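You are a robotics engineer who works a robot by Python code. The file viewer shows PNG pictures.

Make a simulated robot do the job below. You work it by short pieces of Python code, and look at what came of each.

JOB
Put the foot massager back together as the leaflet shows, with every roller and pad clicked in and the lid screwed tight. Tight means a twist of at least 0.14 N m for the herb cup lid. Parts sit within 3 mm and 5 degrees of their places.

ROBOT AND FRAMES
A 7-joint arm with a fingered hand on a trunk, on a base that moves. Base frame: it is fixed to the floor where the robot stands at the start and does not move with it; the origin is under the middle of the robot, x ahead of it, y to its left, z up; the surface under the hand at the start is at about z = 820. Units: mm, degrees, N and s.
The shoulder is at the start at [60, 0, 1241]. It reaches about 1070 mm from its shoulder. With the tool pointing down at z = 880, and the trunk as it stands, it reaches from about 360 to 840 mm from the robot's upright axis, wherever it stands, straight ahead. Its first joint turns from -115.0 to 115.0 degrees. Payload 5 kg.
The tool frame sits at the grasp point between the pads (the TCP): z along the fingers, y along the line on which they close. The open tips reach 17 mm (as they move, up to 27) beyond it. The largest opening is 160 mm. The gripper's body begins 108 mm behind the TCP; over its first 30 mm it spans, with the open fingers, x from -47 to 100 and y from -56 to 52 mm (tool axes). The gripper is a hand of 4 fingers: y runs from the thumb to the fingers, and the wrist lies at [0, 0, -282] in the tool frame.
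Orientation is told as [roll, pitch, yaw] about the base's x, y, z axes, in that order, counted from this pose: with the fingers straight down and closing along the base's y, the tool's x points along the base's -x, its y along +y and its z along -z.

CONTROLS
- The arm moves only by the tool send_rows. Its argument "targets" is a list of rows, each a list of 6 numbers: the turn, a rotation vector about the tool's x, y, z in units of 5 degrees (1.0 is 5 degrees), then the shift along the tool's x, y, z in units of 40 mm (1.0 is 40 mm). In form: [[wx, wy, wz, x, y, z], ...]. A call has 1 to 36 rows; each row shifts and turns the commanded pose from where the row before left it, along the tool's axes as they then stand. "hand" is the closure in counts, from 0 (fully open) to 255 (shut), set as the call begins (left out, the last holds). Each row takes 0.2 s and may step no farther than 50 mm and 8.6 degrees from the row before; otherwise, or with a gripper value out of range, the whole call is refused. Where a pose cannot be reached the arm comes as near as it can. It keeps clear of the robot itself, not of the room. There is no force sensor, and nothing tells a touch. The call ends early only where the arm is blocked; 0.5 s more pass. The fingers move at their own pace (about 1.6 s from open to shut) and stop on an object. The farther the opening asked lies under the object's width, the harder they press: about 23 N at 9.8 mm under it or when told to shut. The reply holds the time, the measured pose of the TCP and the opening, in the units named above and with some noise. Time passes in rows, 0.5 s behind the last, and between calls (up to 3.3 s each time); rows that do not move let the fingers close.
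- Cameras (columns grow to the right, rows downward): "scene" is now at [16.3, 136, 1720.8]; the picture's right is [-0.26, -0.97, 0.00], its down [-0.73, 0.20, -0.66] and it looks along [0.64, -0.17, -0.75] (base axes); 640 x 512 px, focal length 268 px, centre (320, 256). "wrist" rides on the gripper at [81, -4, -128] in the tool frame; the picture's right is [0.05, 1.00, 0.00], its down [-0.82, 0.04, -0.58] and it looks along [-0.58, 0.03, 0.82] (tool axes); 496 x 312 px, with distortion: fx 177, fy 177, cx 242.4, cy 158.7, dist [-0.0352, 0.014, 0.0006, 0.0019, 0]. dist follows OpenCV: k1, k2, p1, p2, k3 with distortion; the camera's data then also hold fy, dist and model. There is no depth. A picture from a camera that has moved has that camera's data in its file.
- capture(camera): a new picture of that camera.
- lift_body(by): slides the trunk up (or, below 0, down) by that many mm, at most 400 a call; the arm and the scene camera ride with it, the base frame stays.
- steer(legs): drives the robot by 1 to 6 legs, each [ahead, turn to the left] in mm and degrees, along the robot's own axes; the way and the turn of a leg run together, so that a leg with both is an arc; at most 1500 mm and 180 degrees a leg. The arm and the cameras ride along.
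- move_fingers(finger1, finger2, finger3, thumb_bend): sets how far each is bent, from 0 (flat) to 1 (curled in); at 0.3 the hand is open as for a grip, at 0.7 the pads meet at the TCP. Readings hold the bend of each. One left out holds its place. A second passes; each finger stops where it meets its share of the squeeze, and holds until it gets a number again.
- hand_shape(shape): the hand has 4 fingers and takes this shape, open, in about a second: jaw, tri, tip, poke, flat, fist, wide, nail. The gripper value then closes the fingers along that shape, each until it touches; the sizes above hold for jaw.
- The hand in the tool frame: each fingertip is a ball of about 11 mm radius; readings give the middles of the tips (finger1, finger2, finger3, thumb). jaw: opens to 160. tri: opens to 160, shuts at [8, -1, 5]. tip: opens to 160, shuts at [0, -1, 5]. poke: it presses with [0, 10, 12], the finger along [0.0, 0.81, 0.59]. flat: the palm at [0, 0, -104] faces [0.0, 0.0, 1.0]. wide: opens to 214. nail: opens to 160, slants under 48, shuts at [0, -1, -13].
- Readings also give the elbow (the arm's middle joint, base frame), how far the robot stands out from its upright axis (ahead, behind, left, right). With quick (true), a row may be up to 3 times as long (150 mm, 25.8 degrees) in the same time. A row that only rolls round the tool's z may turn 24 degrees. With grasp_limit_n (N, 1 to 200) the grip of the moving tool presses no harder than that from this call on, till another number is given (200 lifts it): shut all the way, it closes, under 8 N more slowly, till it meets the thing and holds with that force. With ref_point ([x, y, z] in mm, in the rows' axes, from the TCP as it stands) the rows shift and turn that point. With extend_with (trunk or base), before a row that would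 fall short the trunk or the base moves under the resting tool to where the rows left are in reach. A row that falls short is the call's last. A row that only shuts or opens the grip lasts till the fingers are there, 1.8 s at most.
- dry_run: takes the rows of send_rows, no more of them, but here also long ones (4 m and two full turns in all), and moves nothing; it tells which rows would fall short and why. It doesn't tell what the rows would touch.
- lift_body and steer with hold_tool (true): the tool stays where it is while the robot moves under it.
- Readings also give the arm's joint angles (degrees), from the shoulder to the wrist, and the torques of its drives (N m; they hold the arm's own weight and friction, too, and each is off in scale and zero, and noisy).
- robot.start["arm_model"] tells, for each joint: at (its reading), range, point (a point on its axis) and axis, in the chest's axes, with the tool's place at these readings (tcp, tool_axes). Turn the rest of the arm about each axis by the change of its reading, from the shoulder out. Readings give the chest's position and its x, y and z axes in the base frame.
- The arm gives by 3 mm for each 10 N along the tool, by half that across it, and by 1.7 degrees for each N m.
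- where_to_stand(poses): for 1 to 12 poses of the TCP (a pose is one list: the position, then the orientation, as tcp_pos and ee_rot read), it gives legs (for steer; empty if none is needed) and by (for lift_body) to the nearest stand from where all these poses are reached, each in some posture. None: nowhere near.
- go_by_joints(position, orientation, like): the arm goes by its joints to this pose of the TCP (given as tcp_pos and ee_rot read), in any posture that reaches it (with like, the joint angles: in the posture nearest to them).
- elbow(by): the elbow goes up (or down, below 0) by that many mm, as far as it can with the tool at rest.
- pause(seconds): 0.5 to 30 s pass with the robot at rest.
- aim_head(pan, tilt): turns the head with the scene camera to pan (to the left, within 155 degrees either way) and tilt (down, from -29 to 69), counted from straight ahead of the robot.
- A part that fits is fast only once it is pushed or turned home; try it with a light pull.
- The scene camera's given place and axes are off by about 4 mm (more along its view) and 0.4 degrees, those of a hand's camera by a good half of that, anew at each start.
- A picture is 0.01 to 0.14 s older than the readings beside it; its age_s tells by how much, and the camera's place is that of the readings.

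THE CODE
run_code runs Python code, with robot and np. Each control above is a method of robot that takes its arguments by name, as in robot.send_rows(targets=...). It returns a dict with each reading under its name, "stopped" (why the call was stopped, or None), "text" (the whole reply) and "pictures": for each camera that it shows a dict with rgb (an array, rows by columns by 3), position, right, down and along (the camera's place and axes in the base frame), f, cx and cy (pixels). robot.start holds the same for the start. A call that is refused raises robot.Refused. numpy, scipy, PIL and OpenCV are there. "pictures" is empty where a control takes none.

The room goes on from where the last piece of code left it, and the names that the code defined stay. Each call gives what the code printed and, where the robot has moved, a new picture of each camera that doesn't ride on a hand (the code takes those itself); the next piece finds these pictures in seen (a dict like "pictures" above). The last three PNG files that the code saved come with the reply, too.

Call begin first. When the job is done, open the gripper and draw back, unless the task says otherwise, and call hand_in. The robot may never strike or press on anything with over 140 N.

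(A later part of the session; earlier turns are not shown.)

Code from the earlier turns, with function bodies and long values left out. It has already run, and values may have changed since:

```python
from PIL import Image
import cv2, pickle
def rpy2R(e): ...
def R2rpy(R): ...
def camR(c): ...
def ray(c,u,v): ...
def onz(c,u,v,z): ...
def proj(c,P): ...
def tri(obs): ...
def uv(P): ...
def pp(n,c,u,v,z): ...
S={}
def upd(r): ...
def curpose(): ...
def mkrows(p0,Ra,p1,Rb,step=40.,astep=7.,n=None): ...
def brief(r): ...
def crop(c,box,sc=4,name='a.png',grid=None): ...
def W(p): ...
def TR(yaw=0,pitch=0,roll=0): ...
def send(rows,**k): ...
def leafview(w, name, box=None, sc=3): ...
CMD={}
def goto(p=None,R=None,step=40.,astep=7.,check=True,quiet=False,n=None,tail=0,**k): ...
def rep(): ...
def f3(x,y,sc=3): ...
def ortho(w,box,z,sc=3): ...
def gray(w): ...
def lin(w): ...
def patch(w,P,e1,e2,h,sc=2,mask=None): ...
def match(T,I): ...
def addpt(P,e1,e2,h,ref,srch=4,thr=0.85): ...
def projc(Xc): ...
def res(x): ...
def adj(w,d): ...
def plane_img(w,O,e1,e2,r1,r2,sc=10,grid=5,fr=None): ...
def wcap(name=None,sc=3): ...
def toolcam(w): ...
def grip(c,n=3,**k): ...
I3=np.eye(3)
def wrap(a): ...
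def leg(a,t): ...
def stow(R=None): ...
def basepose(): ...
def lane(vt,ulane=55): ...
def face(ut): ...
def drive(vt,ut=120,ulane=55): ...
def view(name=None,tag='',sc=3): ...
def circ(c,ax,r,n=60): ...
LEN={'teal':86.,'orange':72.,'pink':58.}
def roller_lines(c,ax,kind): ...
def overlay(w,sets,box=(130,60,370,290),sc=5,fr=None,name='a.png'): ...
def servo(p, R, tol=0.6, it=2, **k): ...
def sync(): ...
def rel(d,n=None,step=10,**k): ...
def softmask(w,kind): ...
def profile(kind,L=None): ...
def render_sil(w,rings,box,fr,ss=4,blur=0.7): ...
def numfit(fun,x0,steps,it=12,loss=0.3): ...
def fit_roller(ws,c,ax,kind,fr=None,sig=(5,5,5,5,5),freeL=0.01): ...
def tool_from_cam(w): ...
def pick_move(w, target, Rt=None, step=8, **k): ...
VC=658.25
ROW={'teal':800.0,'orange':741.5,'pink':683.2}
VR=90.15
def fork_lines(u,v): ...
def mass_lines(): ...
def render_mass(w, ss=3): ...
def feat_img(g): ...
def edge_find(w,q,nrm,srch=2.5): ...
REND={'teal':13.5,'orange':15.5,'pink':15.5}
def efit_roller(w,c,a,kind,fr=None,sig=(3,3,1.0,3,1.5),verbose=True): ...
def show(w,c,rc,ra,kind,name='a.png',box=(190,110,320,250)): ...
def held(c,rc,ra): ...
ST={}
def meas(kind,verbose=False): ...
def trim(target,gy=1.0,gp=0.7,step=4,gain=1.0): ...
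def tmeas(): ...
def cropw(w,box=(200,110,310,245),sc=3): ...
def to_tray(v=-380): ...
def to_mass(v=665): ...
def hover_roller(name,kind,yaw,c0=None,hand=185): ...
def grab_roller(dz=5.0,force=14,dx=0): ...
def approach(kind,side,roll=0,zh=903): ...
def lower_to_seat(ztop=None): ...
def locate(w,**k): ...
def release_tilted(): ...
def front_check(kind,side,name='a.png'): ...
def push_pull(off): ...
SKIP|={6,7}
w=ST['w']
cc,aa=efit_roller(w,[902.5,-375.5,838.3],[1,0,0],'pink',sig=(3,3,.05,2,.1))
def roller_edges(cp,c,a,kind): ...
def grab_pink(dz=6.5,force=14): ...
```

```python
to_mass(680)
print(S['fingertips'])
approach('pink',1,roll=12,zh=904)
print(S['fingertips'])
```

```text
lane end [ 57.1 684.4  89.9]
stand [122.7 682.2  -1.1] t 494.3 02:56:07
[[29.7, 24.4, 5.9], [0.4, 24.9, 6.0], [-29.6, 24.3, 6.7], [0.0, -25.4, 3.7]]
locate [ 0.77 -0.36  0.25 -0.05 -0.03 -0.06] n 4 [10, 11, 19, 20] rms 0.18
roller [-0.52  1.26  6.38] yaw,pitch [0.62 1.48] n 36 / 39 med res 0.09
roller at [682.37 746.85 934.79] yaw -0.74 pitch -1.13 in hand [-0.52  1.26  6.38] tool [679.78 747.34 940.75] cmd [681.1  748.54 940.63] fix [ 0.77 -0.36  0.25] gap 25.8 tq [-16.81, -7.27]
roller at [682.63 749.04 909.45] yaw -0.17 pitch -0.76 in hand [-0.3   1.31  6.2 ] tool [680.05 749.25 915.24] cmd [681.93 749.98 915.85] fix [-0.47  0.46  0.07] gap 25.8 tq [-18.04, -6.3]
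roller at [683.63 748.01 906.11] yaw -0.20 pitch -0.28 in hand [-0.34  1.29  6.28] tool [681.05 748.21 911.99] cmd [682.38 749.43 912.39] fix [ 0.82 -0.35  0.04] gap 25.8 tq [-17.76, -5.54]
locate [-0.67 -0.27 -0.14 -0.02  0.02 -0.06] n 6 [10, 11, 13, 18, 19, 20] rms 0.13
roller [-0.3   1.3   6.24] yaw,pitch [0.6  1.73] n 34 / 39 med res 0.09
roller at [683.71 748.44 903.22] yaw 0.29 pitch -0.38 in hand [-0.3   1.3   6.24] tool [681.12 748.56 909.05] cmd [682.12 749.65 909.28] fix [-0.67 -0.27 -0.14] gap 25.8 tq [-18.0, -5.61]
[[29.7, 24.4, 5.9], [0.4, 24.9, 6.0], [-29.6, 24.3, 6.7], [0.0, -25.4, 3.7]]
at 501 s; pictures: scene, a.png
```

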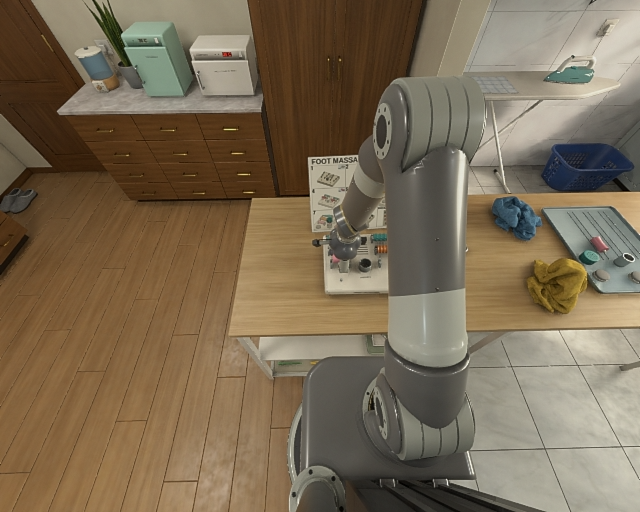

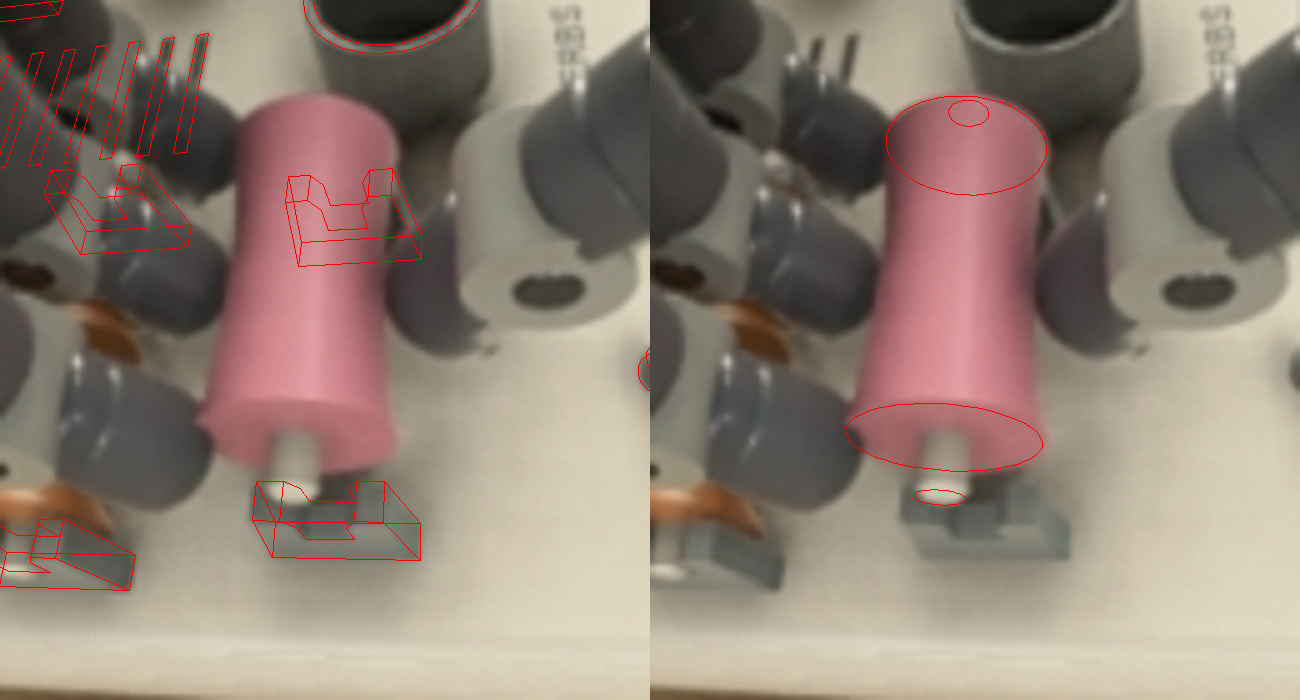

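```python
rel([-0.4,0,-1],step=2); meas('pink')
lower_to_seat()
```

```text
roller at [682.72 748.61 901.94] yaw 0.30 pitch -0.47 in hand [-0.25  1.31  6.2 ] tool [680.13 748.69 907.73] cmd [681.72 749.65 908.28] fix [-0.12  0.03 -0.26] gap 25.8 tq [-17.93, -6.24]
tool [680.4  748.73 899.21] read [680.75 748.03 900.3 ] cmd [681.72 749.65 899.34] fix [-1.03 -0.04 -0.33] gap 25.8 tq [-18.1, -5.45, -0.18] tips z [5.9, 6.0, 6.7, 3.7]
tool [681.1  748.09 890.2 ] read [680.3  750.08 891.  ] cmd [681.72 749.65 891.34] fix [-0.44 -0.89  0.18] gap 25.8 tq [-18.39, -5.65, -0.2] tips z [5.9, 6.0, 6.7, 3.7]
tool [681.33 748.38 883.85] read [682.04 749.64 884.1 ] cmd [681.72 749.65 885.34] fix [ 0.72 -1.44 -0.15] gap 25.8 tq [-18.39, -5.47, -0.21] tips z [5.9, 6.0, 6.7, 3.7]
tool [680.61 749.15 883.33] read [680.87 749.8  885.  ] cmd [681.72 749.65 881.34] fix [-0.67 -0.52 -0.34] gap 26.0 tq [-15.85, -5.09, -0.18] tips z [5.9, 6.0, 6.7, 3.9]
at 507 s; pictures: scene, a.png
```

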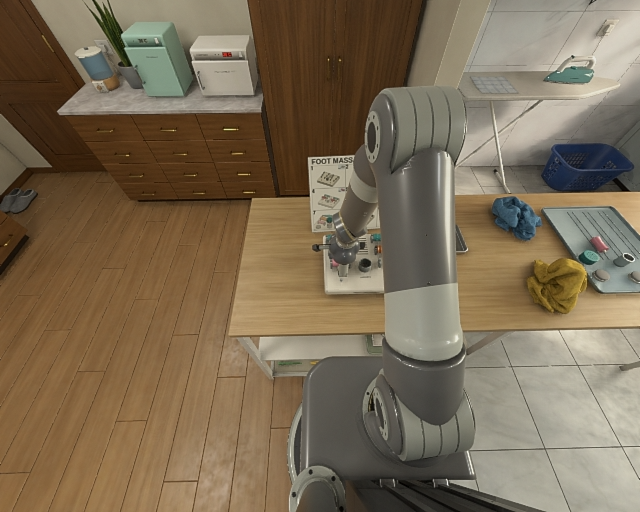

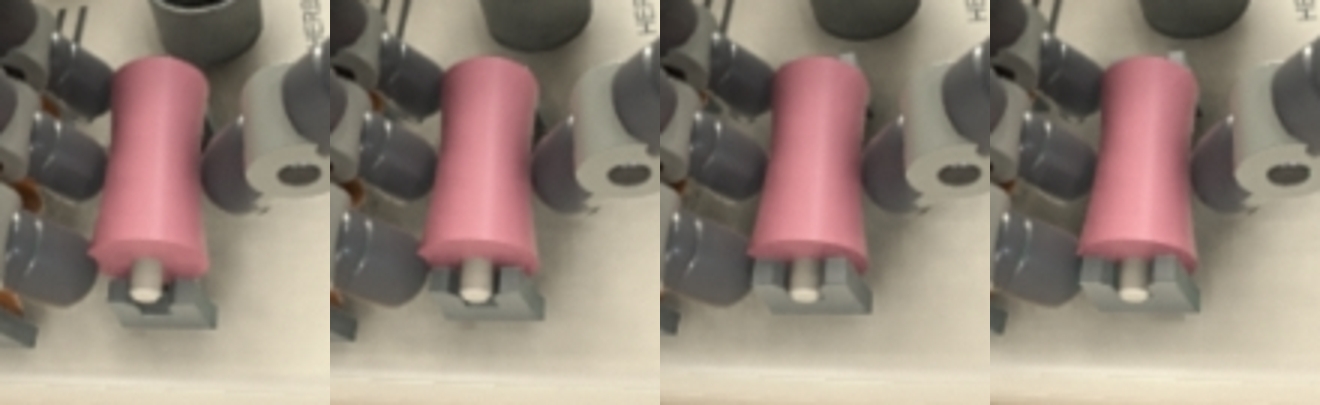

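```python
def push_pull(off,force=23):
    grip(255,n=2,grasp_limit_n=force)
    rel([0,0,-3.5],step=1.5); w=tmeas(); z=uv(tool_from_cam(ST['c'] or w)[0])[2]+0.7
    n=z-off-uv(CMD['p'])[2]; print('pressed by',n); assert 2<n<12
    rel([0,0,n],step=2); tmeas()
    rel([0,0,1.5],step=1); tmeas()
    rel([0,0,-2.5],step=1); tmeas()
push_pull(-0.9,16); print(S['fingertips'])
```

```text
tool [680.48 749.1  882.4 ] read [679.96 750.21 883.2 ] cmd [681.72 749.65 877.84] fix [-0.58 -0.08 -0.32] gap 27.4 tq [-13.65, -4.08, -0.12] tips z [6.4, 5.9, 6.7, 3.0]
pressed by 6.16065738688917
tool [681.16 748.69 883.07] read [681.06 749.43 884.2 ] cmd [681.72 749.65 884.  ] fix [ 1.3  -0.13 -0.01] gap 26.7 tq [-18.23, -4.66, -0.35] tips z [5.9, 6.4, 6.7, 4.1]
tool [681.13 749.15 884.15] read [681.04 749.53 884.3 ] cmd [681.72 749.65 885.5 ] fix [ 0.34 -0.32 -0.53] gap 26.6 tq [-17.74, -5.13, -0.33] tips z [5.9, 6.4, 6.7, 4.1]
tool [680.98 749.5  883.4 ] read [681.44 749.1  883.7 ] cmd [681.72 749.65 883.  ] fix [-0.53  0.65 -0.48] gap 26.6 tq [-17.8, -5.53, -0.24] tips z [5.9, 6.4, 6.7, 4.1]
[[29.4, 24.3, 5.9], [-0.1, 23.7, 6.4], [-29.6, 24.3, 6.7], [0.3, -23.7, 4.1]]
at 513 s; pictures: scene
```

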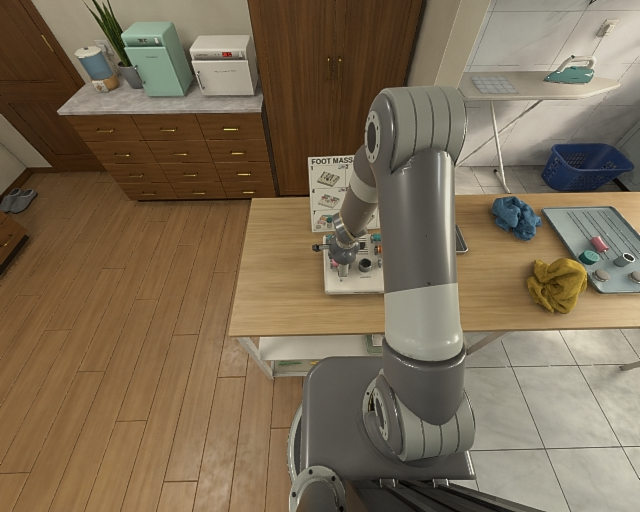

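```python
ims=[cropw(ST['w'])]
rel([0,0,-4],step=1); ims.append(cropw(tmeas()))
rel([0,0,-4],step=1); ims.append(cropw(tmeas()))
rel([0,0,7],step=1.5); tmeas()
for i in range(3):
    rel([0,0,1],step=1); w=tmeas()
ims.append(cropw(w))
Image.fromarray(np.hstack(ims)).save('a.png')
```

```text
tool [680.98 748.53 881.91] read [681.17 748.94 882.8 ] cmd [681.72 749.65 879.  ] fix [ 0.87 -0.63 -0.03] gap 27.4 tq [-14.31, -3.23, -0.02] tips z [5.9, 6.4, 6.7, 3.0]
tool [679.03 749.44 881.36] read [679.   749.49 882.  ] cmd [681.72 749.65 875.  ] fix [-0.52 -0.83 -0.55] gap 28.2 tq [-13.01, -3.19, -0.47] tips z [6.4, 5.6, 5.3, 1.9]
tool [680.15 748.37 881.81] read [680.56 749.83 884.1 ] cmd [681.72 749.65 882.  ] fix [ 1.03  0.02 -0.24] gap 28.0 tq [-18.25, -7.26, -0.63] tips z [7.4, 5.9, 5.3, 2.5]
tool [680.38 748.42 882.12] read [680.78 749.78 884.4 ] cmd [681.72 749.65 883.  ] fix [ 0.94  0.1  -0.22] gap 27.2 tq [-19.34, -7.82, -0.82] tips z [7.4, 5.9, 5.3, 2.5]
tool [680.4  748.35 882.24] read [680.78 749.78 884.5 ] cmd [681.72 749.65 884.  ] fix [ 0.99 -0.02 -0.15] gap 27.2 tq [-19.81, -6.97, -0.61] tips z [7.4, 5.9, 5.3, 2.5]
tool [679.74 749.22 883.09] read [680.66 748.93 882.7 ] cmd [681.72 749.65 885.  ] fix [ 0.53 -0.35 -0.51] gap 27.0 tq [-21.02, -7.76, -0.73] tips z [7.4, 5.9, 5.3, 2.9]
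at 521 s; pictures: scene, a.png
```

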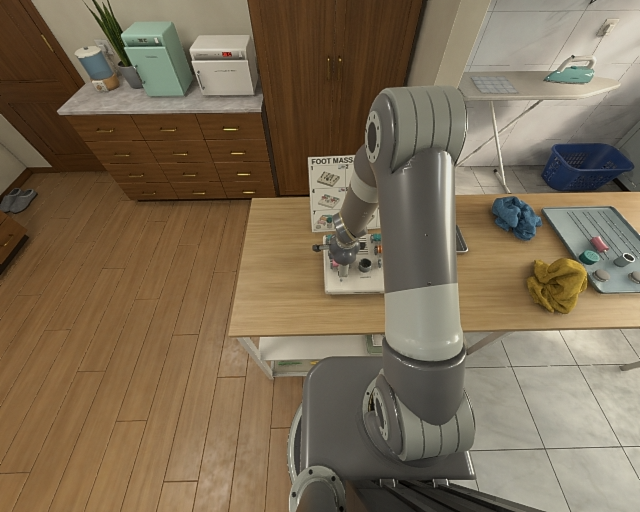

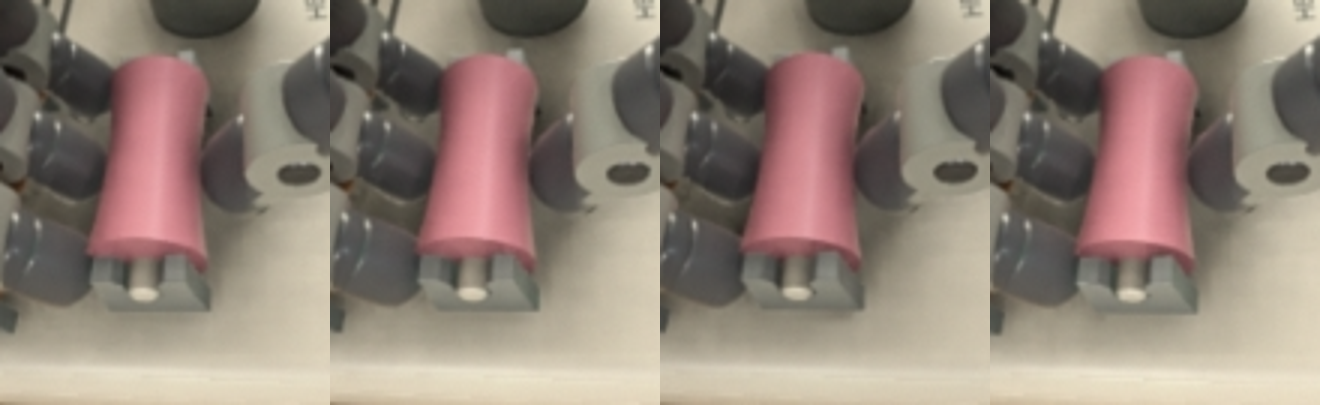

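```python
rel([0,0,-6],step=1.5); rel([0,0,3],step=1.5); tmeas()
SKIP|={8,9}
release_tilted(); i1=front_check('pink',1,'b.png')
to_tray(-340)
hover_roller('pinkB','pink',-180)
```

```text
tool [680.41 747.97 881.65] read [680.54 749.01 882.2 ] cmd [681.72 749.65 882.  ] fix [ 0.2  -0.95  0.21] gap 27.8 tq [-18.8, -6.71, -0.61] tips z [7.4, 5.9, 5.3, 2.8]
[[29.7, 24.9, 7.4], [-0.4, 25.0, 6.8], [-29.9, 25.0, 5.3], [0.2, -38.5, 2.9]]
locate [-0.64  0.6   0.53 -0.04 -0.04 -0.04] n 10 [10, 11, 12, 13, 14, 15, 16, 17, 19, 20] rms 0.15
lane end [  57.1 -348.7  -90.3]
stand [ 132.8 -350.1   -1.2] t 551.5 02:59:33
roller [ 773.74 -306.5   837.95] yaw,pitch [0.46 0.07] n 39 / 39 med res 0.18
tool [ 773.44 -308.29  880.32] [[30.7, 32.0, 5.5], [0.1, 31.8, 5.7], [-30.2, 31.6, 6.1], [0.3, -34.3, 4.4]]
at 556 s; pictures: scene, b.png, a.png
```

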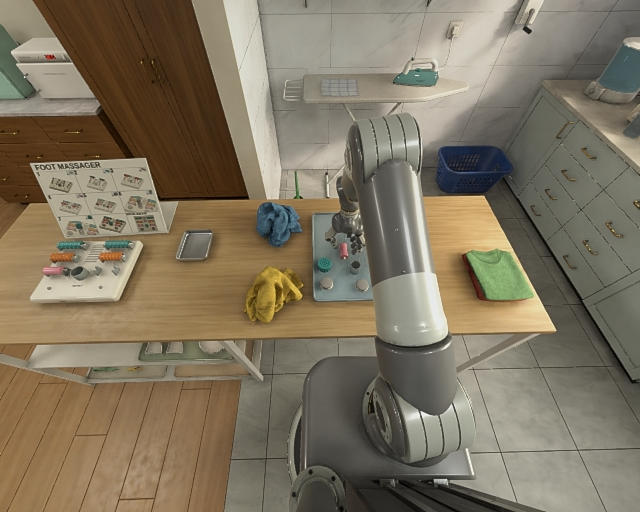

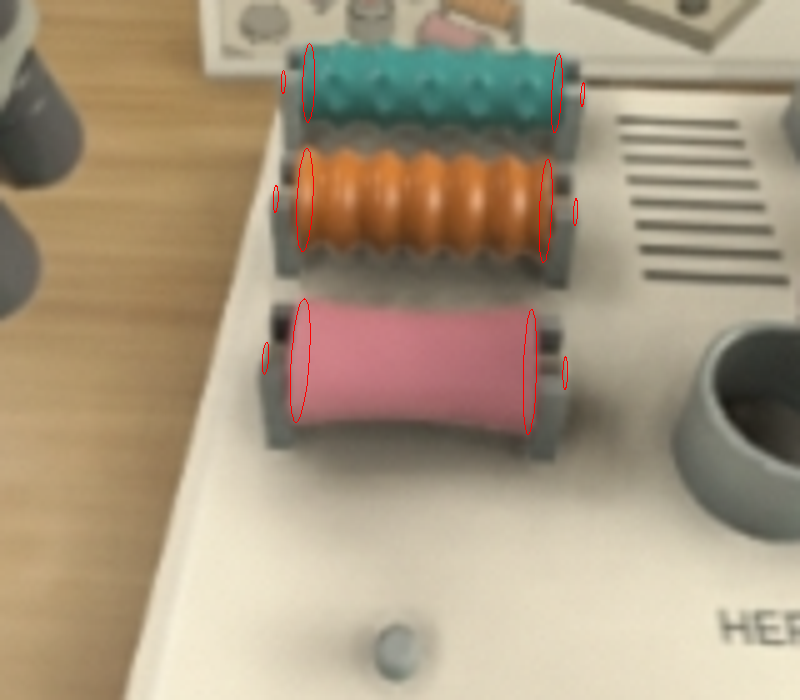

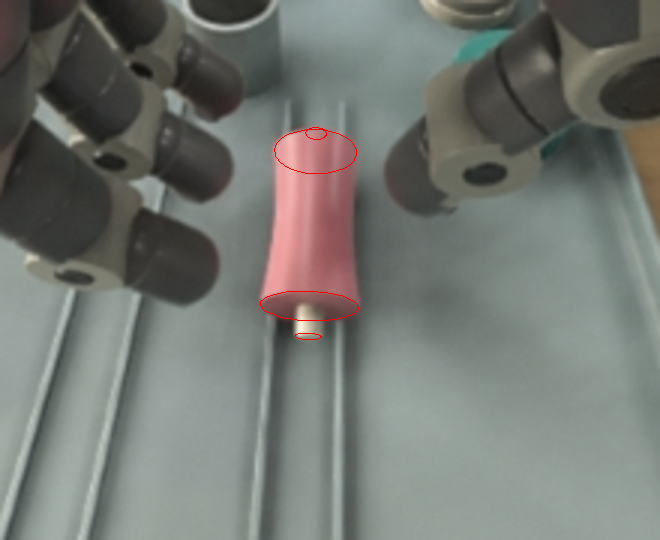

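```python
grab_pink()
assert 24<S['finger_gap']<32 and min(t[1] for t in S['fingertips'][:3])>22
to_mass(640)
approach('pink',-1,roll=12,zh=903)
print(S['fingertips'])
```

```text
roller [ 773.92 -306.49  838.29] yaw,pitch [0.45 0.01] n 39 / 39 med res 0.14
roller [ 0.45 -0.24  9.4 ] yaw,pitch [-0.12  0.  ] n 36 / 39 med res 0.16
roller [ 0.24 -0.19  6.78] yaw,pitch [-0.01  0.  ] n 39 / 39 med res 0.18
28.1 [[30.6, 23.9, 6.1], [0.4, 22.6, 5.4], [-30.1, 23.0, 6.3], [-0.1, -25.8, 4.1]]
28.1 [[30.6, 23.9, 6.1], [0.4, 22.6, 5.4], [-30.1, 23.0, 6.3], [-0.1, -25.8, 4.1]]
roller [ 0.4  -0.07  6.54] yaw,pitch [0.28 1.37] n 36 / 39 med res 0.11
lane end [ 57.6 632.9  89.5]
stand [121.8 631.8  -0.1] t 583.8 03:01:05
locate [ 1.38 -0.74  0.54 -0.01 -0.14 -0.26] n 5 [13, 15, 17, 18, 20] rms 0.13
roller [ 0.37 -0.07  6.51] yaw,pitch [0.44 1.07] n 37 / 39 med res 0.13
roller at [681.54 567.43 935.56] yaw -0.89 pitch -1.00 in hand [ 0.37 -0.07  6.51] tool [680.25 567.07 941.93] cmd [681.91 567.7  941.41] fix [ 1.38 -0.74  0.54] gap 27.7 tq [-17.6, -6.28]
roller at [682.57 567.57 909.58] yaw 0.10 pitch -0.22 in hand [ 0.64 -0.01  6.13] tool [681.32 566.86 915.58] cmd [683.58 568.28 914.85] fix [-0.29  0.56 -0.19] gap 27.7 tq [-18.44, -6.11]
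roller at [683.47 568.56 905.04] yaw 0.03 pitch -0.42 in hand [ 0.65 -0.03  6.24] tool [682.22 567.83 911.14] cmd [684.08 568.7  910.27] fix [-0.46 -0.74 -0.18] gap 27.7 tq [-17.97, -5.96]
locate [-0.36  0.11 -0.01 -0.   -0.05 -0.13] n 5 [13, 15, 16, 17, 20] rms 0.19
roller [ 0.67 -0.09  6.26] yaw,pitch [0.62 1.34] n 36 / 39 med res 0.13
roller at [683.74 568.66 901.72] yaw 0.02 pitch -0.15 in hand [ 0.67 -0.09  6.26] tool [682.54 567.86 907.85] cmd [683.92 568.41 907.23] fix [-0.36  0.11 -0.01] gap 27.7 tq [-17.7, -5.53]
[[29.2, 23.1, 5.1], [0.4, 22.6, 5.4], [-30.1, 23.0, 6.3], [-0.1, -25.8, 4.1]]
at 590 s; pictures: scene, a.png
```

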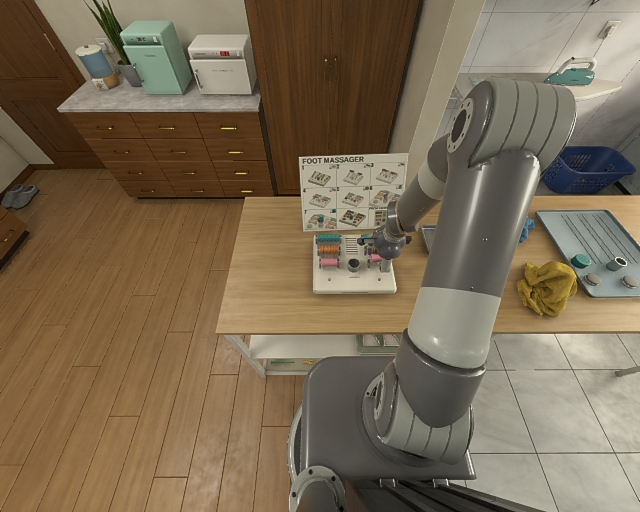

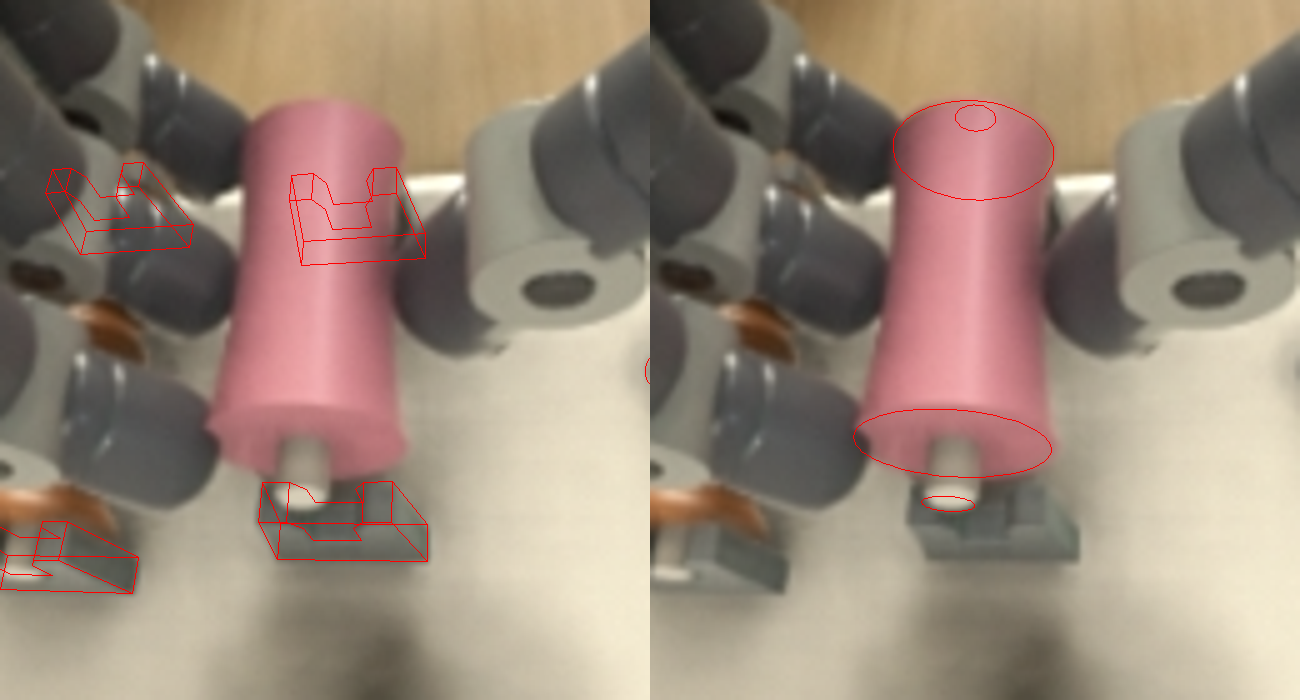

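```python
rel([-0.3,-0.45,-0.5],step=2); meas('pink')
assert np.abs(ST['hc']-ST['tg'])[:2].max()<0.7
lower_to_seat()
```

```text
roller at [684.09 567.34 901.41] yaw 0.41 pitch 0.14 in hand [ 0.78 -0.05  6.13] tool [682.89 566.43 907.41] cmd [683.62 567.96 906.73] fix [-1.23 -0.75  0.33] gap 27.7 tq [-17.91, -6.24]
Traceback (most recent call last):
  File "code64", line 2, in <module>
    assert np.abs(ST['hc']-ST['tg'])[:2].max()<0.7
           ^^^^^^^^^^^^^^^^^^^^^^^^^^^^^^^^^^^^^^^
AssertionError
at 591 s; pictures: scene
```

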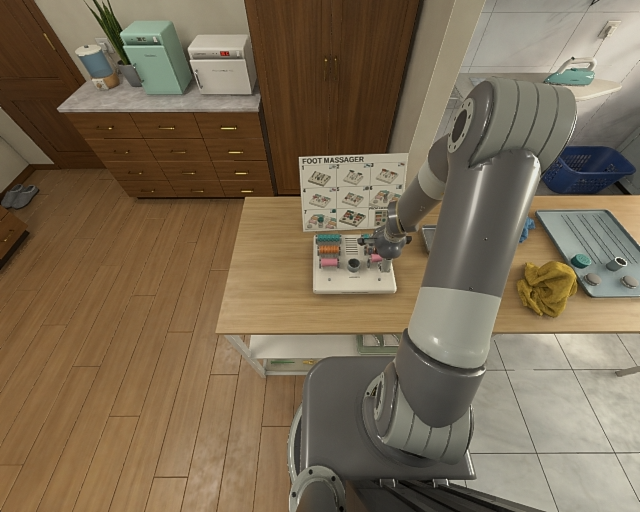

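```python
for i in range(4):
    trim(ST['tg']+[0,0,901],gp=0,gy=0.4,gain=0.6); meas('pink')
    if np.abs(ST['hc']-ST['tg'])[:2].max()<0.55: break
assert np.abs(ST['hc']-ST['tg'])[:2].max()<0.7
lower_to_seat()
```

```text
roller at [682.8  567.95 901.4 ] yaw -0.33 pitch -0.13 in hand [ 0.66 -0.04  6.31] tool [681.55 567.18 907.57] cmd [683.08 568.42 906.32] fix [ 0.23 -0.25 -0.27] gap 27.7 tq [-18.39, -6.5]
tool [682.05 567.18 899.24] read [682.59 567.82 899.6 ] cmd [683.08 568.42 897.93] fix [ 0.67 -1.19  0.77] gap 27.7 tq [-18.81, -5.52, -0.17] tips z [5.1, 5.4, 6.3, 4.1]
tool [681.52 568.03 890.93] read [681.79 569.59 890.9 ] cmd [683.08 568.42 889.93] fix [-0.41  0.26  0.46] gap 27.7 tq [-18.39, -5.69, -0.17] tips z [5.1, 5.4, 6.3, 4.1]
tool [681.73 567.75 884.78] read [682.8  568.28 884.1 ] cmd [683.08 568.42 883.93] fix [-1.1  -0.01  0.13] gap 27.7 tq [-18.63, -5.68, -0.25] tips z [5.1, 5.4, 6.3, 4.1]
tool [681.56 567.85 883.05] read [682.44 568.51 883.2 ] cmd [683.08 568.42 879.93] fix [-1.57 -0.58  0.6 ] gap 28.3 tq [-16.64, -5.22, -0.46] tips z [5.6, 5.4, 6.3, 2.6]
at 598 s; pictures: scene, a.png
```

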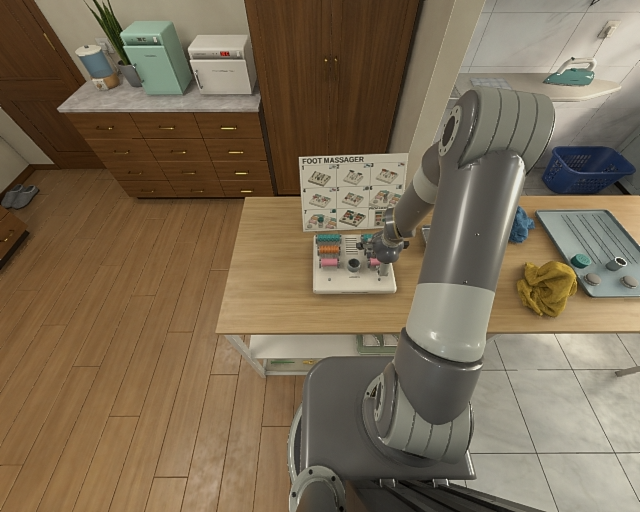

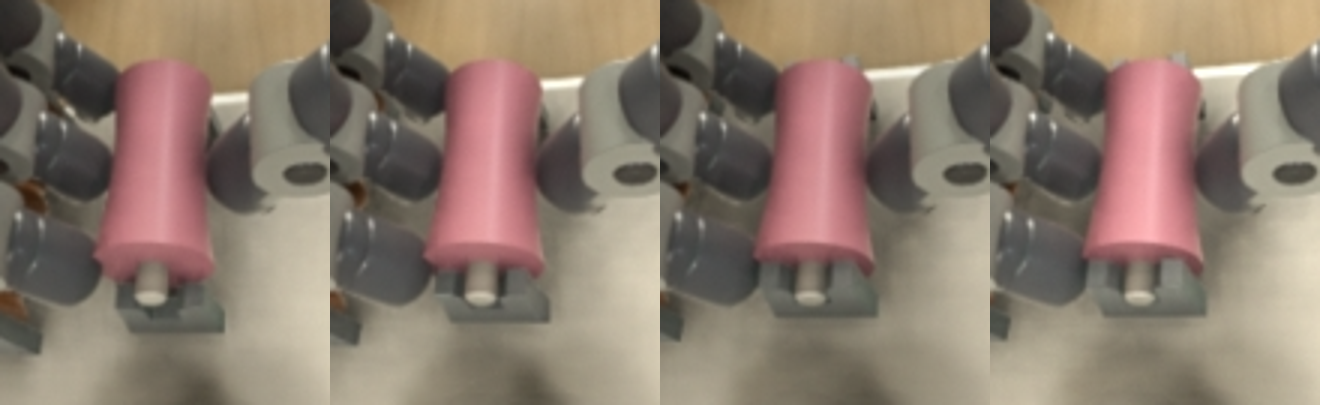

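```python
def push_test(free,push=4,up=6,lim=1.8,nmax=5):
    rel([0,0,-push],step=1.5); tmeas()
    rel([0,0,up],step=1.5); tmeas(); held_=False; n=0
    for i in range(nmax):
        rel([0,0,0.8],step=1); n+=0.8; tmeas()
        if S['joint torques'][1]<free-lim: held_=True; break
    rel([0,0,-n-2.5],step=1.5); tmeas(); print('HOLDS' if held_ else 'NO RESISTANCE'); return held_
grip(255,n=2,grasp_limit_n=16)
push_test(-18.4,push=4,up=6.3)
```

```text
tool [681.26 567.74 882.9 ] read [682.15 568.44 883.  ] cmd [683.08 568.42 875.93] fix [-1.56 -0.64  0.53] gap 27.4 tq [-12.69, -3.55, -0.17] tips z [5.6, 5.4, 6.3, 2.9]
tool [681.36 567.54 883.85] read [682.25 568.46 883.4 ] cmd [683.08 568.42 882.23] fix [-0.65 -0.45  0.23] gap 27.2 tq [-17.45, -5.37, -0.23] tips z [5.6, 5.4, 6.3, 3.7]
tool [681.4  567.79 884.07] read [682.56 568.43 883.6 ] cmd [683.08 568.42 883.03] fix [-0.68 -0.15  0.3 ] gap 26.6 tq [-18.75, -6.57, -0.53] tips z [5.6, 5.4, 5.7, 4.4]
tool [681.44 567.82 884.  ] read [682.46 568.41 883.8 ] cmd [683.08 568.42 883.83] fix [-0.53 -1.13  0.62] gap 26.5 tq [-19.58, -6.59, -0.57] tips z [5.6, 5.4, 6.0, 4.4]
tool [681.41 567.89 884.  ] read [682.46 568.41 883.8 ] cmd [683.08 568.42 884.63] fix [-0.66 -0.99  0.63] gap 26.5 tq [-19.87, -6.32, -0.52] tips z [5.6, 5.4, 6.0, 4.4]
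tool [681.89 567.58 886.65] read [682.24 568.97 886.5 ] cmd [683.08 568.42 885.43] fix [-1.61 -0.41 -0.03] gap 26.5 tq [-18.44, -5.05, -0.27] tips z [5.6, 5.4, 6.0, 4.4]
tool [682.   567.65 887.36] read [682.21 569.07 887.2 ] cmd [683.08 568.42 886.23] fix [ 0.04 -0.34  0.4 ] gap 26.5 tq [-18.32, -5.73, -0.24] tips z [5.6, 5.4, 6.0, 4.4]
tool [681.75 567.88 883.35] read [682.68 568.35 884.2 ] cmd [683.08 568.42 879.73] fix [-1.81 -1.36  0.3 ] gap 26.4 tq [-15.69, -4.47, -0.13] tips z [5.6, 5.4, 6.0, 3.7]
NO RESISTANCE
at 608 s; pictures: scene
```

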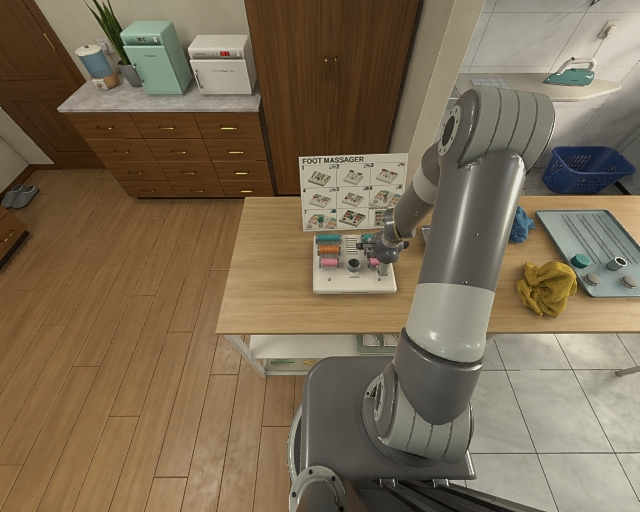

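```python
rel([0,0,-3],step=1.5); tmeas(); rel([0,0,5],step=1.5); tmeas()
GRIP_P=uv(CMD['p']).copy(); GRIP_R=CMD['R'].copy()
SKIP|={10,11}
release_tilted()
def press_roller(kind,side,depth=14,shape='jaw'):
    u=ROW[kind]; v=VC+side*VR; R=TR(-90,0)
    goto([u+1,v,945],R,quiet=True)
    if S['shape']!=shape: upd(robot.hand_shape(shape=shape))
    if S['finger_gap']>4: grip(255,n=3,grasp_limit_n=23)
    goto([u+1,v,915],R,quiet=True,step=15); w=tmeas()
    pick_move(ST['c'] or w,[u+1,v,905],R,step=4); tmeas()
    ims=[]
    for k in range(3):
        rel([0,0,-(depth+3)/3],step=1.5); ims.append(cropw(tmeas()))
    rel([0,0,45],step=8)
    Image.fromarray(np.hstack(ims)).save('a.png')
press_roller('pink',-1,shape='tip')
```

```text
tool [681.52 567.99 883.11] read [681.68 568.24 883.4 ] cmd [683.08 568.42 876.73] fix [-1.37 -0.8   0.7 ] gap 27.2 tq [-13.49, -4.61, -0.28] tips z [5.6, 5.4, 6.4, 2.6]
tool [681.74 567.85 883.74] read [682.6  568.23 884.7 ] cmd [683.08 568.42 881.73] fix [-0.44 -1.26  0.59] gap 26.7 tq [-17.2, -4.79, -0.3] tips z [5.6, 5.4, 6.4, 3.6]
[[29.4, 23.2, 5.6], [0.2, 23.5, 7.1], [-29.9, 23.2, 7.1], [0.3, -38.6, 3.9]]
tool [684.08 567.37 915.38] read [685.17 568.19 915.7 ] cmd [684.2 568.1 915. ] fix [-1.29 -0.35 -0.08] gap 0.0 tq [-20.17, -6.21, -0.02] tips z [-1.4, 5.7, -1.3, 4.2]
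tool [685.62 568.15 910.25] read [686.75 568.02 911.8 ] cmd [684.32 568.83 904.62] fix [-1.3   0.51  0.39] gap 0.0 tq [-13.9, -3.87, -0.1] tips z [4.8, 4.9, 5.6, 4.2]
tool [686.36 567.77 909.29] read [686.12 569.01 910.1 ] cmd [684.32 568.83 898.95] fix [-0.19 -0.07  0.25] gap 0.0 tq [-9.25, -0.83, 0.08] tips z [4.8, 4.2, 5.6, 4.2]
tool [687.53 568.12 908.68] read [688.75 568.67 908.9 ] cmd [684.32 568.83 893.29] fix [-0.78 -0.15  0.43] gap 0.0 tq [-5.68, 0.72, 0.16] tips z [-6.6, 3.0, -7.2, 4.1]
tool [688.15 567.81 908.07] read [688.07 569.44 909.2 ] cmd [684.32 568.83 887.62] fix [-0.84 -0.44  0.32] gap 0.6 tq [-1.3, 4.07, 0.18] tips z [-6.6, 3.0, -7.6, 4.1]
at 632 s; pictures: scene, a.png
```

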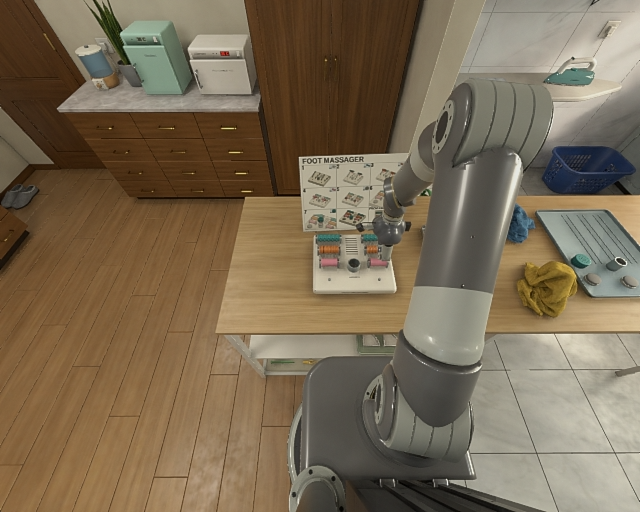

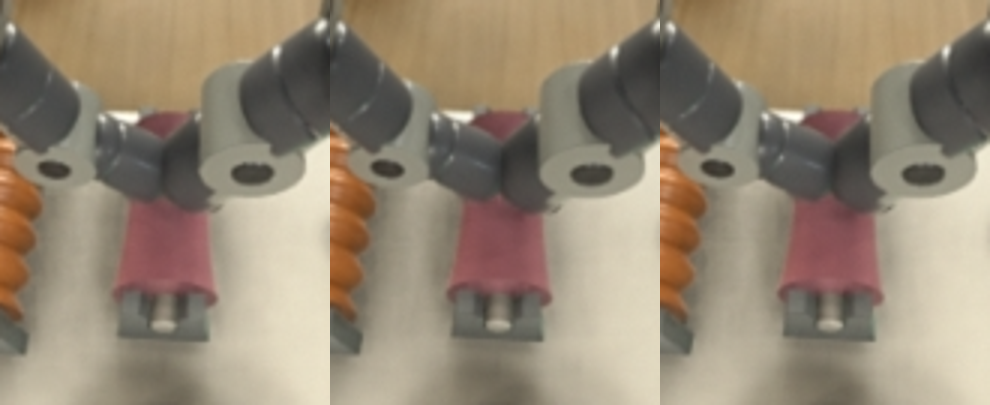

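```python
print(S['fingertips'],S['bend'])
w=view(None,'m'); i0=np.array(Image.fromarray(w['rgb'][::-1,::-1]).crop((0,0,400,312)).resize((897,700),Image.BICUBIC))
rel([0,0,25],step=10); upd(robot.hand_shape(shape='jaw'))
i1=front_check('pink',-1,None)
Image.fromarray(np.hstack([i0,i1])).save('a.png')
```

```text
[[29.8, 114.2, -5.3], [-0.3, 5.7, 6.1], [-29.6, 107.3, -2.4], [0.4, -12.2, 4.0]] [0.11, 0.72, 0.16, 0.7]
locate [-0.26  0.46  0.55  0.06 -0.07 -0.1 ] n 7 [12, 13, 14, 15, 16, 17, 19] rms 0.18
at 639 s; pictures: scene, a.png
```

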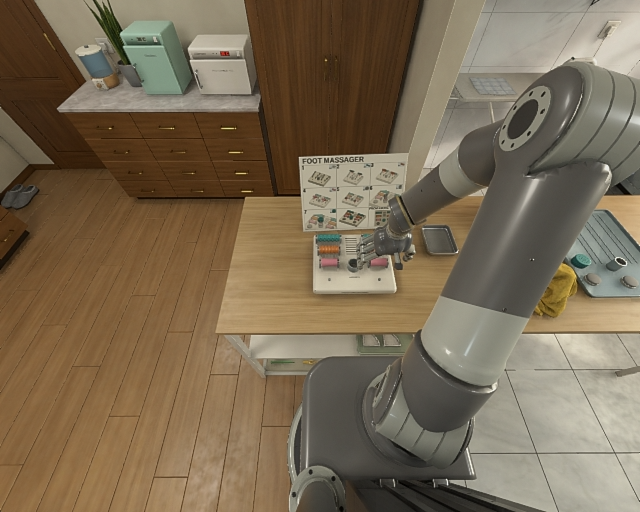

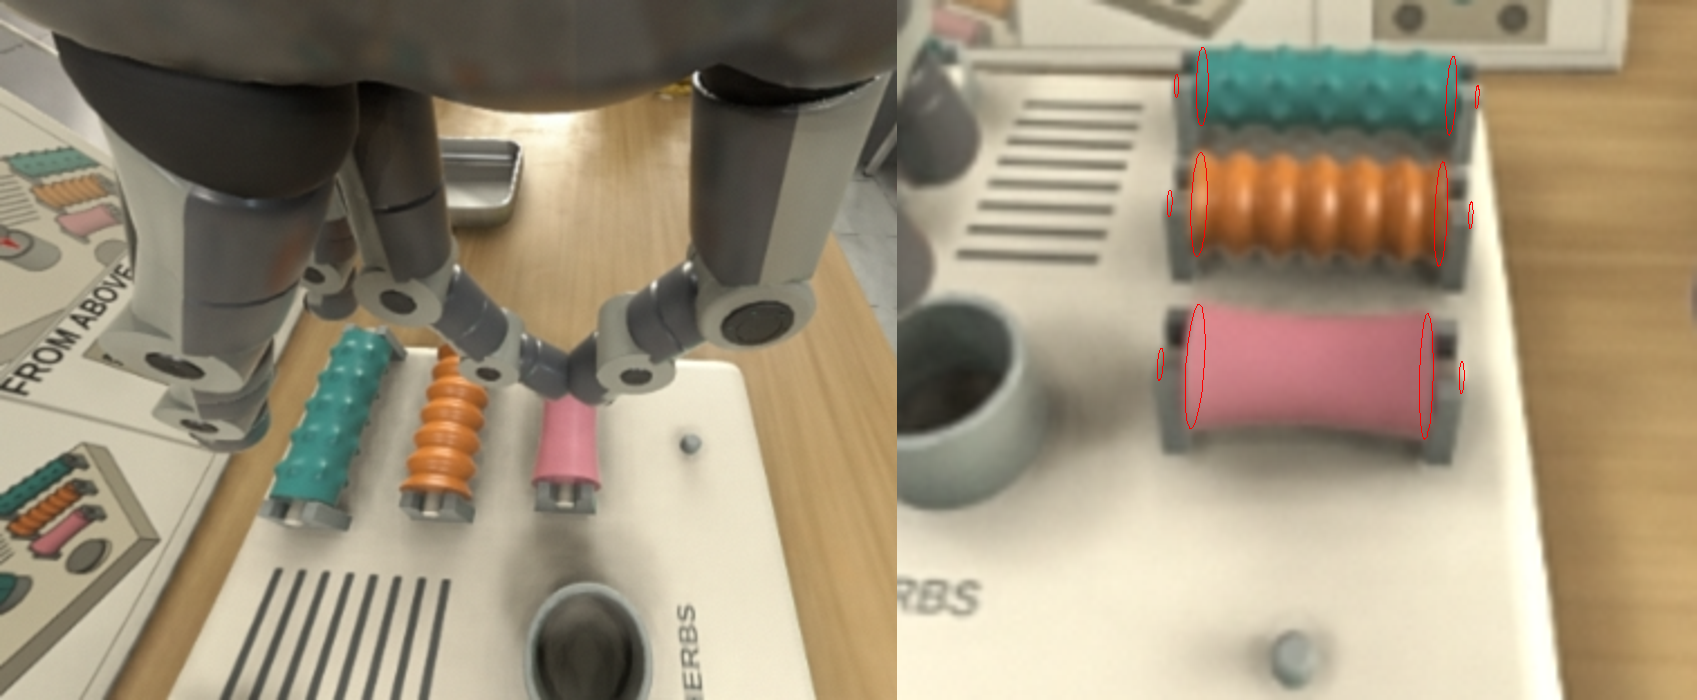

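```python
def press_roller(kind,side,tq=13,name='a.png',verbose=True):
    u=ROW[kind]; v=VC+side*VR; R=TR(-90,0)
    goto([u+1,v,950],R,quiet=True)
    if S['finger_gap']>4: grip(255,n=3,grasp_limit_n=23); upd(robot.pause(seconds=1.0))
    goto([u+1,v,922],R,quiet=True,step=15); w=tmeas(); free=S['joint torques'][1]; lever=(u-180)/1000
    if verbose: print(S['fingertips'])
    pick_move(ST['c'] or w,[u+0.5,v,913],R,step=4)
    ims=[]
    for k in range(9):
        rel([0,0,-4],step=2); F=(S['joint torques'][1]-free)/lever
        if verbose: tmeas()
        if F>tq: break
    w=tmeas(); print(kind,side,'force about %.0f N'%F,S['fingertips']); im=cropw(w,(170,110,330,260))
    rel([0,0,50],step=8)
    if name: Image.fromarray(im).save(name)
    return im
goto([660,568,975],TR(-90,0),quiet=True)
press_roller('pink',-1,25);
```

```text
tool [683.63 567.07 922.63] read [683.33 566.35 922.8 ] cmd [684.2 568.1 922. ] fix [ 0.25 -1.05 -0.16] gap 0.0 tq [-19.86, -6.49, 0.04] tips z [2.0, 6.2, 2.3, 1.9]
[[29.3, -2.6, 2.0], [-0.3, 11.4, 6.2], [-29.7, -2.9, 2.3], [0.2, -6.4, 1.9]]
tool [684.83 568.24 910.7 ] read [685.96 569.28 911.1 ] cmd [684.27 569.13 908.37] fix [-0.82 -1.18  0.16] gap 0.0 tq [-18.1, -5.64, 0.08] tips z [3.8, 8.7, 5.0, 4.2]
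tool [685.24 568.25 910.26] read [684.64 569.71 911.3 ] cmd [684.27 569.13 904.37] fix [-0.71 -0.48  0.09] gap 0.0 tq [-13.7, -3.56, 0.07] tips z [4.1, 8.1, 3.8, 4.2]
tool [685.49 568.18 910.04] read [684.85 569.65 911.2 ] cmd [684.27 569.13 900.37] fix [-0.66 -0.51  0.09] gap 0.0 tq [-11.49, -2.32, -0.08] tips z [4.1, 8.1, 3.8, 4.2]
tool [685.67 568.12 909.86] read [685.05 569.69 910.9 ] cmd [684.27 569.13 896.37] fix [-0.78 -0.59  0.11] gap 0.0 tq [-6.99, -0.36, -0.21] tips z [4.1, 8.1, 3.8, 3.3]
tool [685.68 568.12 909.86] read [685.05 569.69 910.9 ] cmd [684.27 569.13 896.37] fix [-0.77 -0.59  0.12] gap 0.0 tq [-6.75, -0.29, -0.28] tips z [4.1, 8.1, 3.8, 3.3]
pink -1 force about 26 N [[29.5, -0.6, 4.1], [-0.4, 9.2, 8.1], [-30.0, 0.1, 3.8], [0.2, -10.4, 3.3]]
at 661 s; pictures: scene, a.png
```

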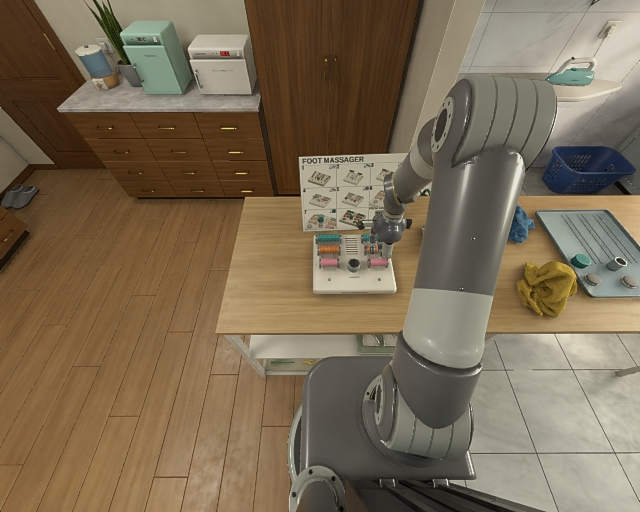

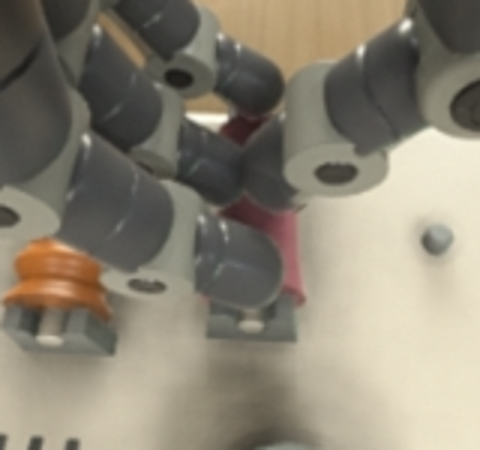

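```python
ims=[]
for kind in ['teal','orange','pink']:
    for side in (1,-1):
        if (kind,side)==('pink',-1): continue
        ims.append(press_roller(kind,side,20,None,False))
Image.fromarray(np.hstack([cv2.resize(i,(320,300),interpolation=cv2.INTER_AREA) for i in ims])).save('a.png')
```

```text
tool [801.1  749.23 921.63] read [802.33 748.76 923.4 ] cmd [801.  748.4 922. ] fix [0.28 0.91 0.2 ] gap 0.0 tq [-24.11, -9.0, 0.0] tips z [4.0, 7.9, 4.4, 2.7]
tool [801.53 746.7  908.91] read [800.68 747.88 908.7 ] cmd [800.4  747.57 893.37] fix [ 0.53 -0.79  0.59] gap 0.0 tq [-10.08, -2.79, -0.98] tips z [2.4, 7.7, 2.9, 0.3]
teal 1 force about 23 N [[29.6, -1.4, 2.4], [-0.5, 12.6, 7.7], [-29.8, -0.9, 2.9], [0.2, -4.2, 0.3]]
tool [801.27 566.65 921.91] read [801.35 567.41 923.  ] cmd [801.  568.1 922. ] fix [ 0.57 -0.85 -0.19] gap 0.0 tq [-23.3, -8.88, -0.03] tips z [3.4, 9.8, 2.9, 2.5]
tool [800.74 569.01 908.65] read [801.67 571.07 908.4 ] cmd [800.23 569.55 893.09] fix [-0.85 -1.31  0.6 ] gap 0.0 tq [-9.19, -3.32, -0.96] tips z [2.7, 9.1, 3.1, -0.2]
teal -1 force about 24 N [[30.0, -2.3, 2.7], [-0.3, 11.3, 9.1], [-29.6, -2.1, 3.1], [-0.3, -4.9, -0.2]]
tool [743.13 748.43 920.86] read [744.04 748.43 921.5 ] cmd [742.5 748.4 922. ] fix [ 1.09 -0.34 -0.25] gap 0.0 tq [-21.56, -7.99, -0.01] tips z [3.0, 9.5, 3.4, 0.9]
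tool [741.93 747.38 908.65] read [740.42 749.07 909.  ] cmd [741.37 748.37 898.14] fix [ 0.67 -0.6   0.27] gap 0.0 tq [-10.48, -3.26, -0.53] tips z [2.6, 9.8, 3.0, 0.3]
orange 1 force about 21 N [[30.0, -0.8, 2.6], [0.2, 13.9, 9.8], [-30.5, -0.3, 3.0], [0.1, -3.3, 0.3]]
tool [742.94 567.13 921.33] read [744.19 568.47 921.1 ] cmd [742.5 568.1 922. ] fix [-0.65  0.53  0.25] gap 0.0 tq [-21.43, -8.09, 0.07] tips z [2.7, 9.8, 3.0, 0.7]
tool [742.08 568.67 910.04] read [741.96 569.31 909.5 ] cmd [741.56 569.07 897.67] fix [-0.07 -0.72 -0.06] gap 0.0 tq [-8.86, -1.48, -0.41] tips z [4.3, 9.5, 4.0, 0.9]
orange -1 force about 20 N [[29.9, -1.7, 4.3], [-0.1, 11.8, 9.5], [-30.0, -2.3, 4.0], [-0.2, -3.5, 0.9]]
tool [685.02 748.32 920.87] read [684.8  748.72 921.7 ] cmd [684.2 748.4 922. ] fix [ 1.28 -0.8  -0.08] gap 0.0 tq [-19.83, -6.79, 0.04] tips z [4.5, 9.5, 4.7, 2.4]
tool [685.03 748.38 909.52] read [684.19 748.69 910.4 ] cmd [682.88 748.48 898.13] fix [ 0.8   0.23 -0.26] gap 0.0 tq [-7.92, -0.63, -0.13] tips z [4.3, 8.7, 3.6, 0.8]
pink 1 force about 24 N [[29.3, -0.3, 4.3], [0.1, 11.3, 8.7], [-29.5, -1.4, 3.6], [-0.2, -6.4, 0.8]]
at 719 s; pictures: scene, a.png
```

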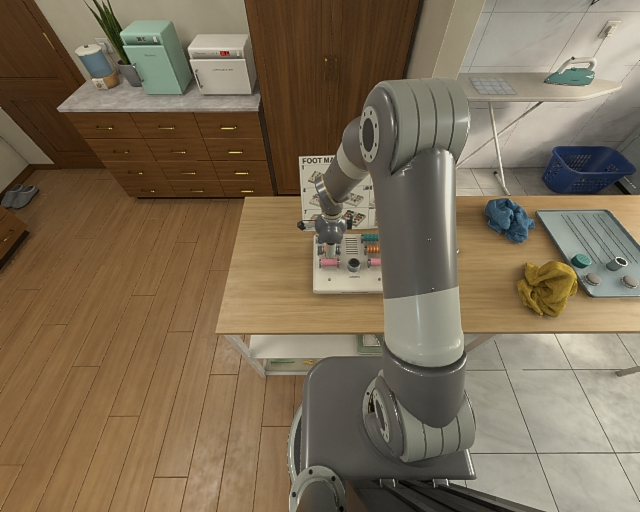

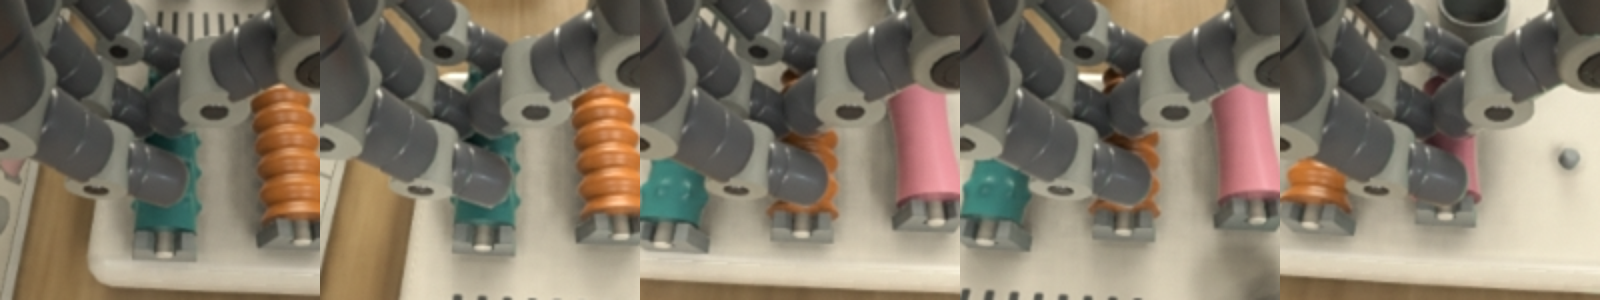

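```python
grip(0,n=2)
to_tray(-300)
T1=[]
goto([560,-330,990],TR(-45,0),quiet=True)
goto([570,-364,900],TR(0,-30),quiet=True); T1.append(view('a.png','t1',2))
goto([570,-240,900],TR(0,-30),quiet=True); T1.append(view('b.png','t1',2))
goto([640,-300,920],TR(0,0),quiet=True); T1.append(view('c.png','t1',2))
print([uv(w['position']) for w in T1])
```

```text
lane end [  56.8 -295.7  -89.2]
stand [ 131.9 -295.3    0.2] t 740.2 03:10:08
would fall short: row 5, 6, 7, 8 (row 5: joint 4 at its end (1 is at the shoulder); short by 6.0 mm and 3.0 degrees; the last pose is in reach with the trunk moved by 100.0 mm; with extend_with the robot looks for a place from which the rows are in reach)
fingertips at the last pose, as now bent (base frame): [[475.0, -385.0, 879.0], [500.0, -389.0, 895.0], [526.0, -396.0, 909.0], [459.0, -569.0, 897.0]]
Traceback (most recent call last):
  File "code71", line 6, in <module>
    goto([570,-364,900],TR(0,-30),quiet=True); T1.append(view('a.png','t1',2))
    ~~~~^^^^^^^^^^^^^^^^^^^^^^^^^^^^^^^^^^^^^
  File "code11", line 14, in goto
    print(d); raise RuntimeError('unreachable')
              ^^^^^^^^^^^^^^^^^^^^^^^^^^^^^^^^^
RuntimeError: unreachable
at 742 s; pictures: scene
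```

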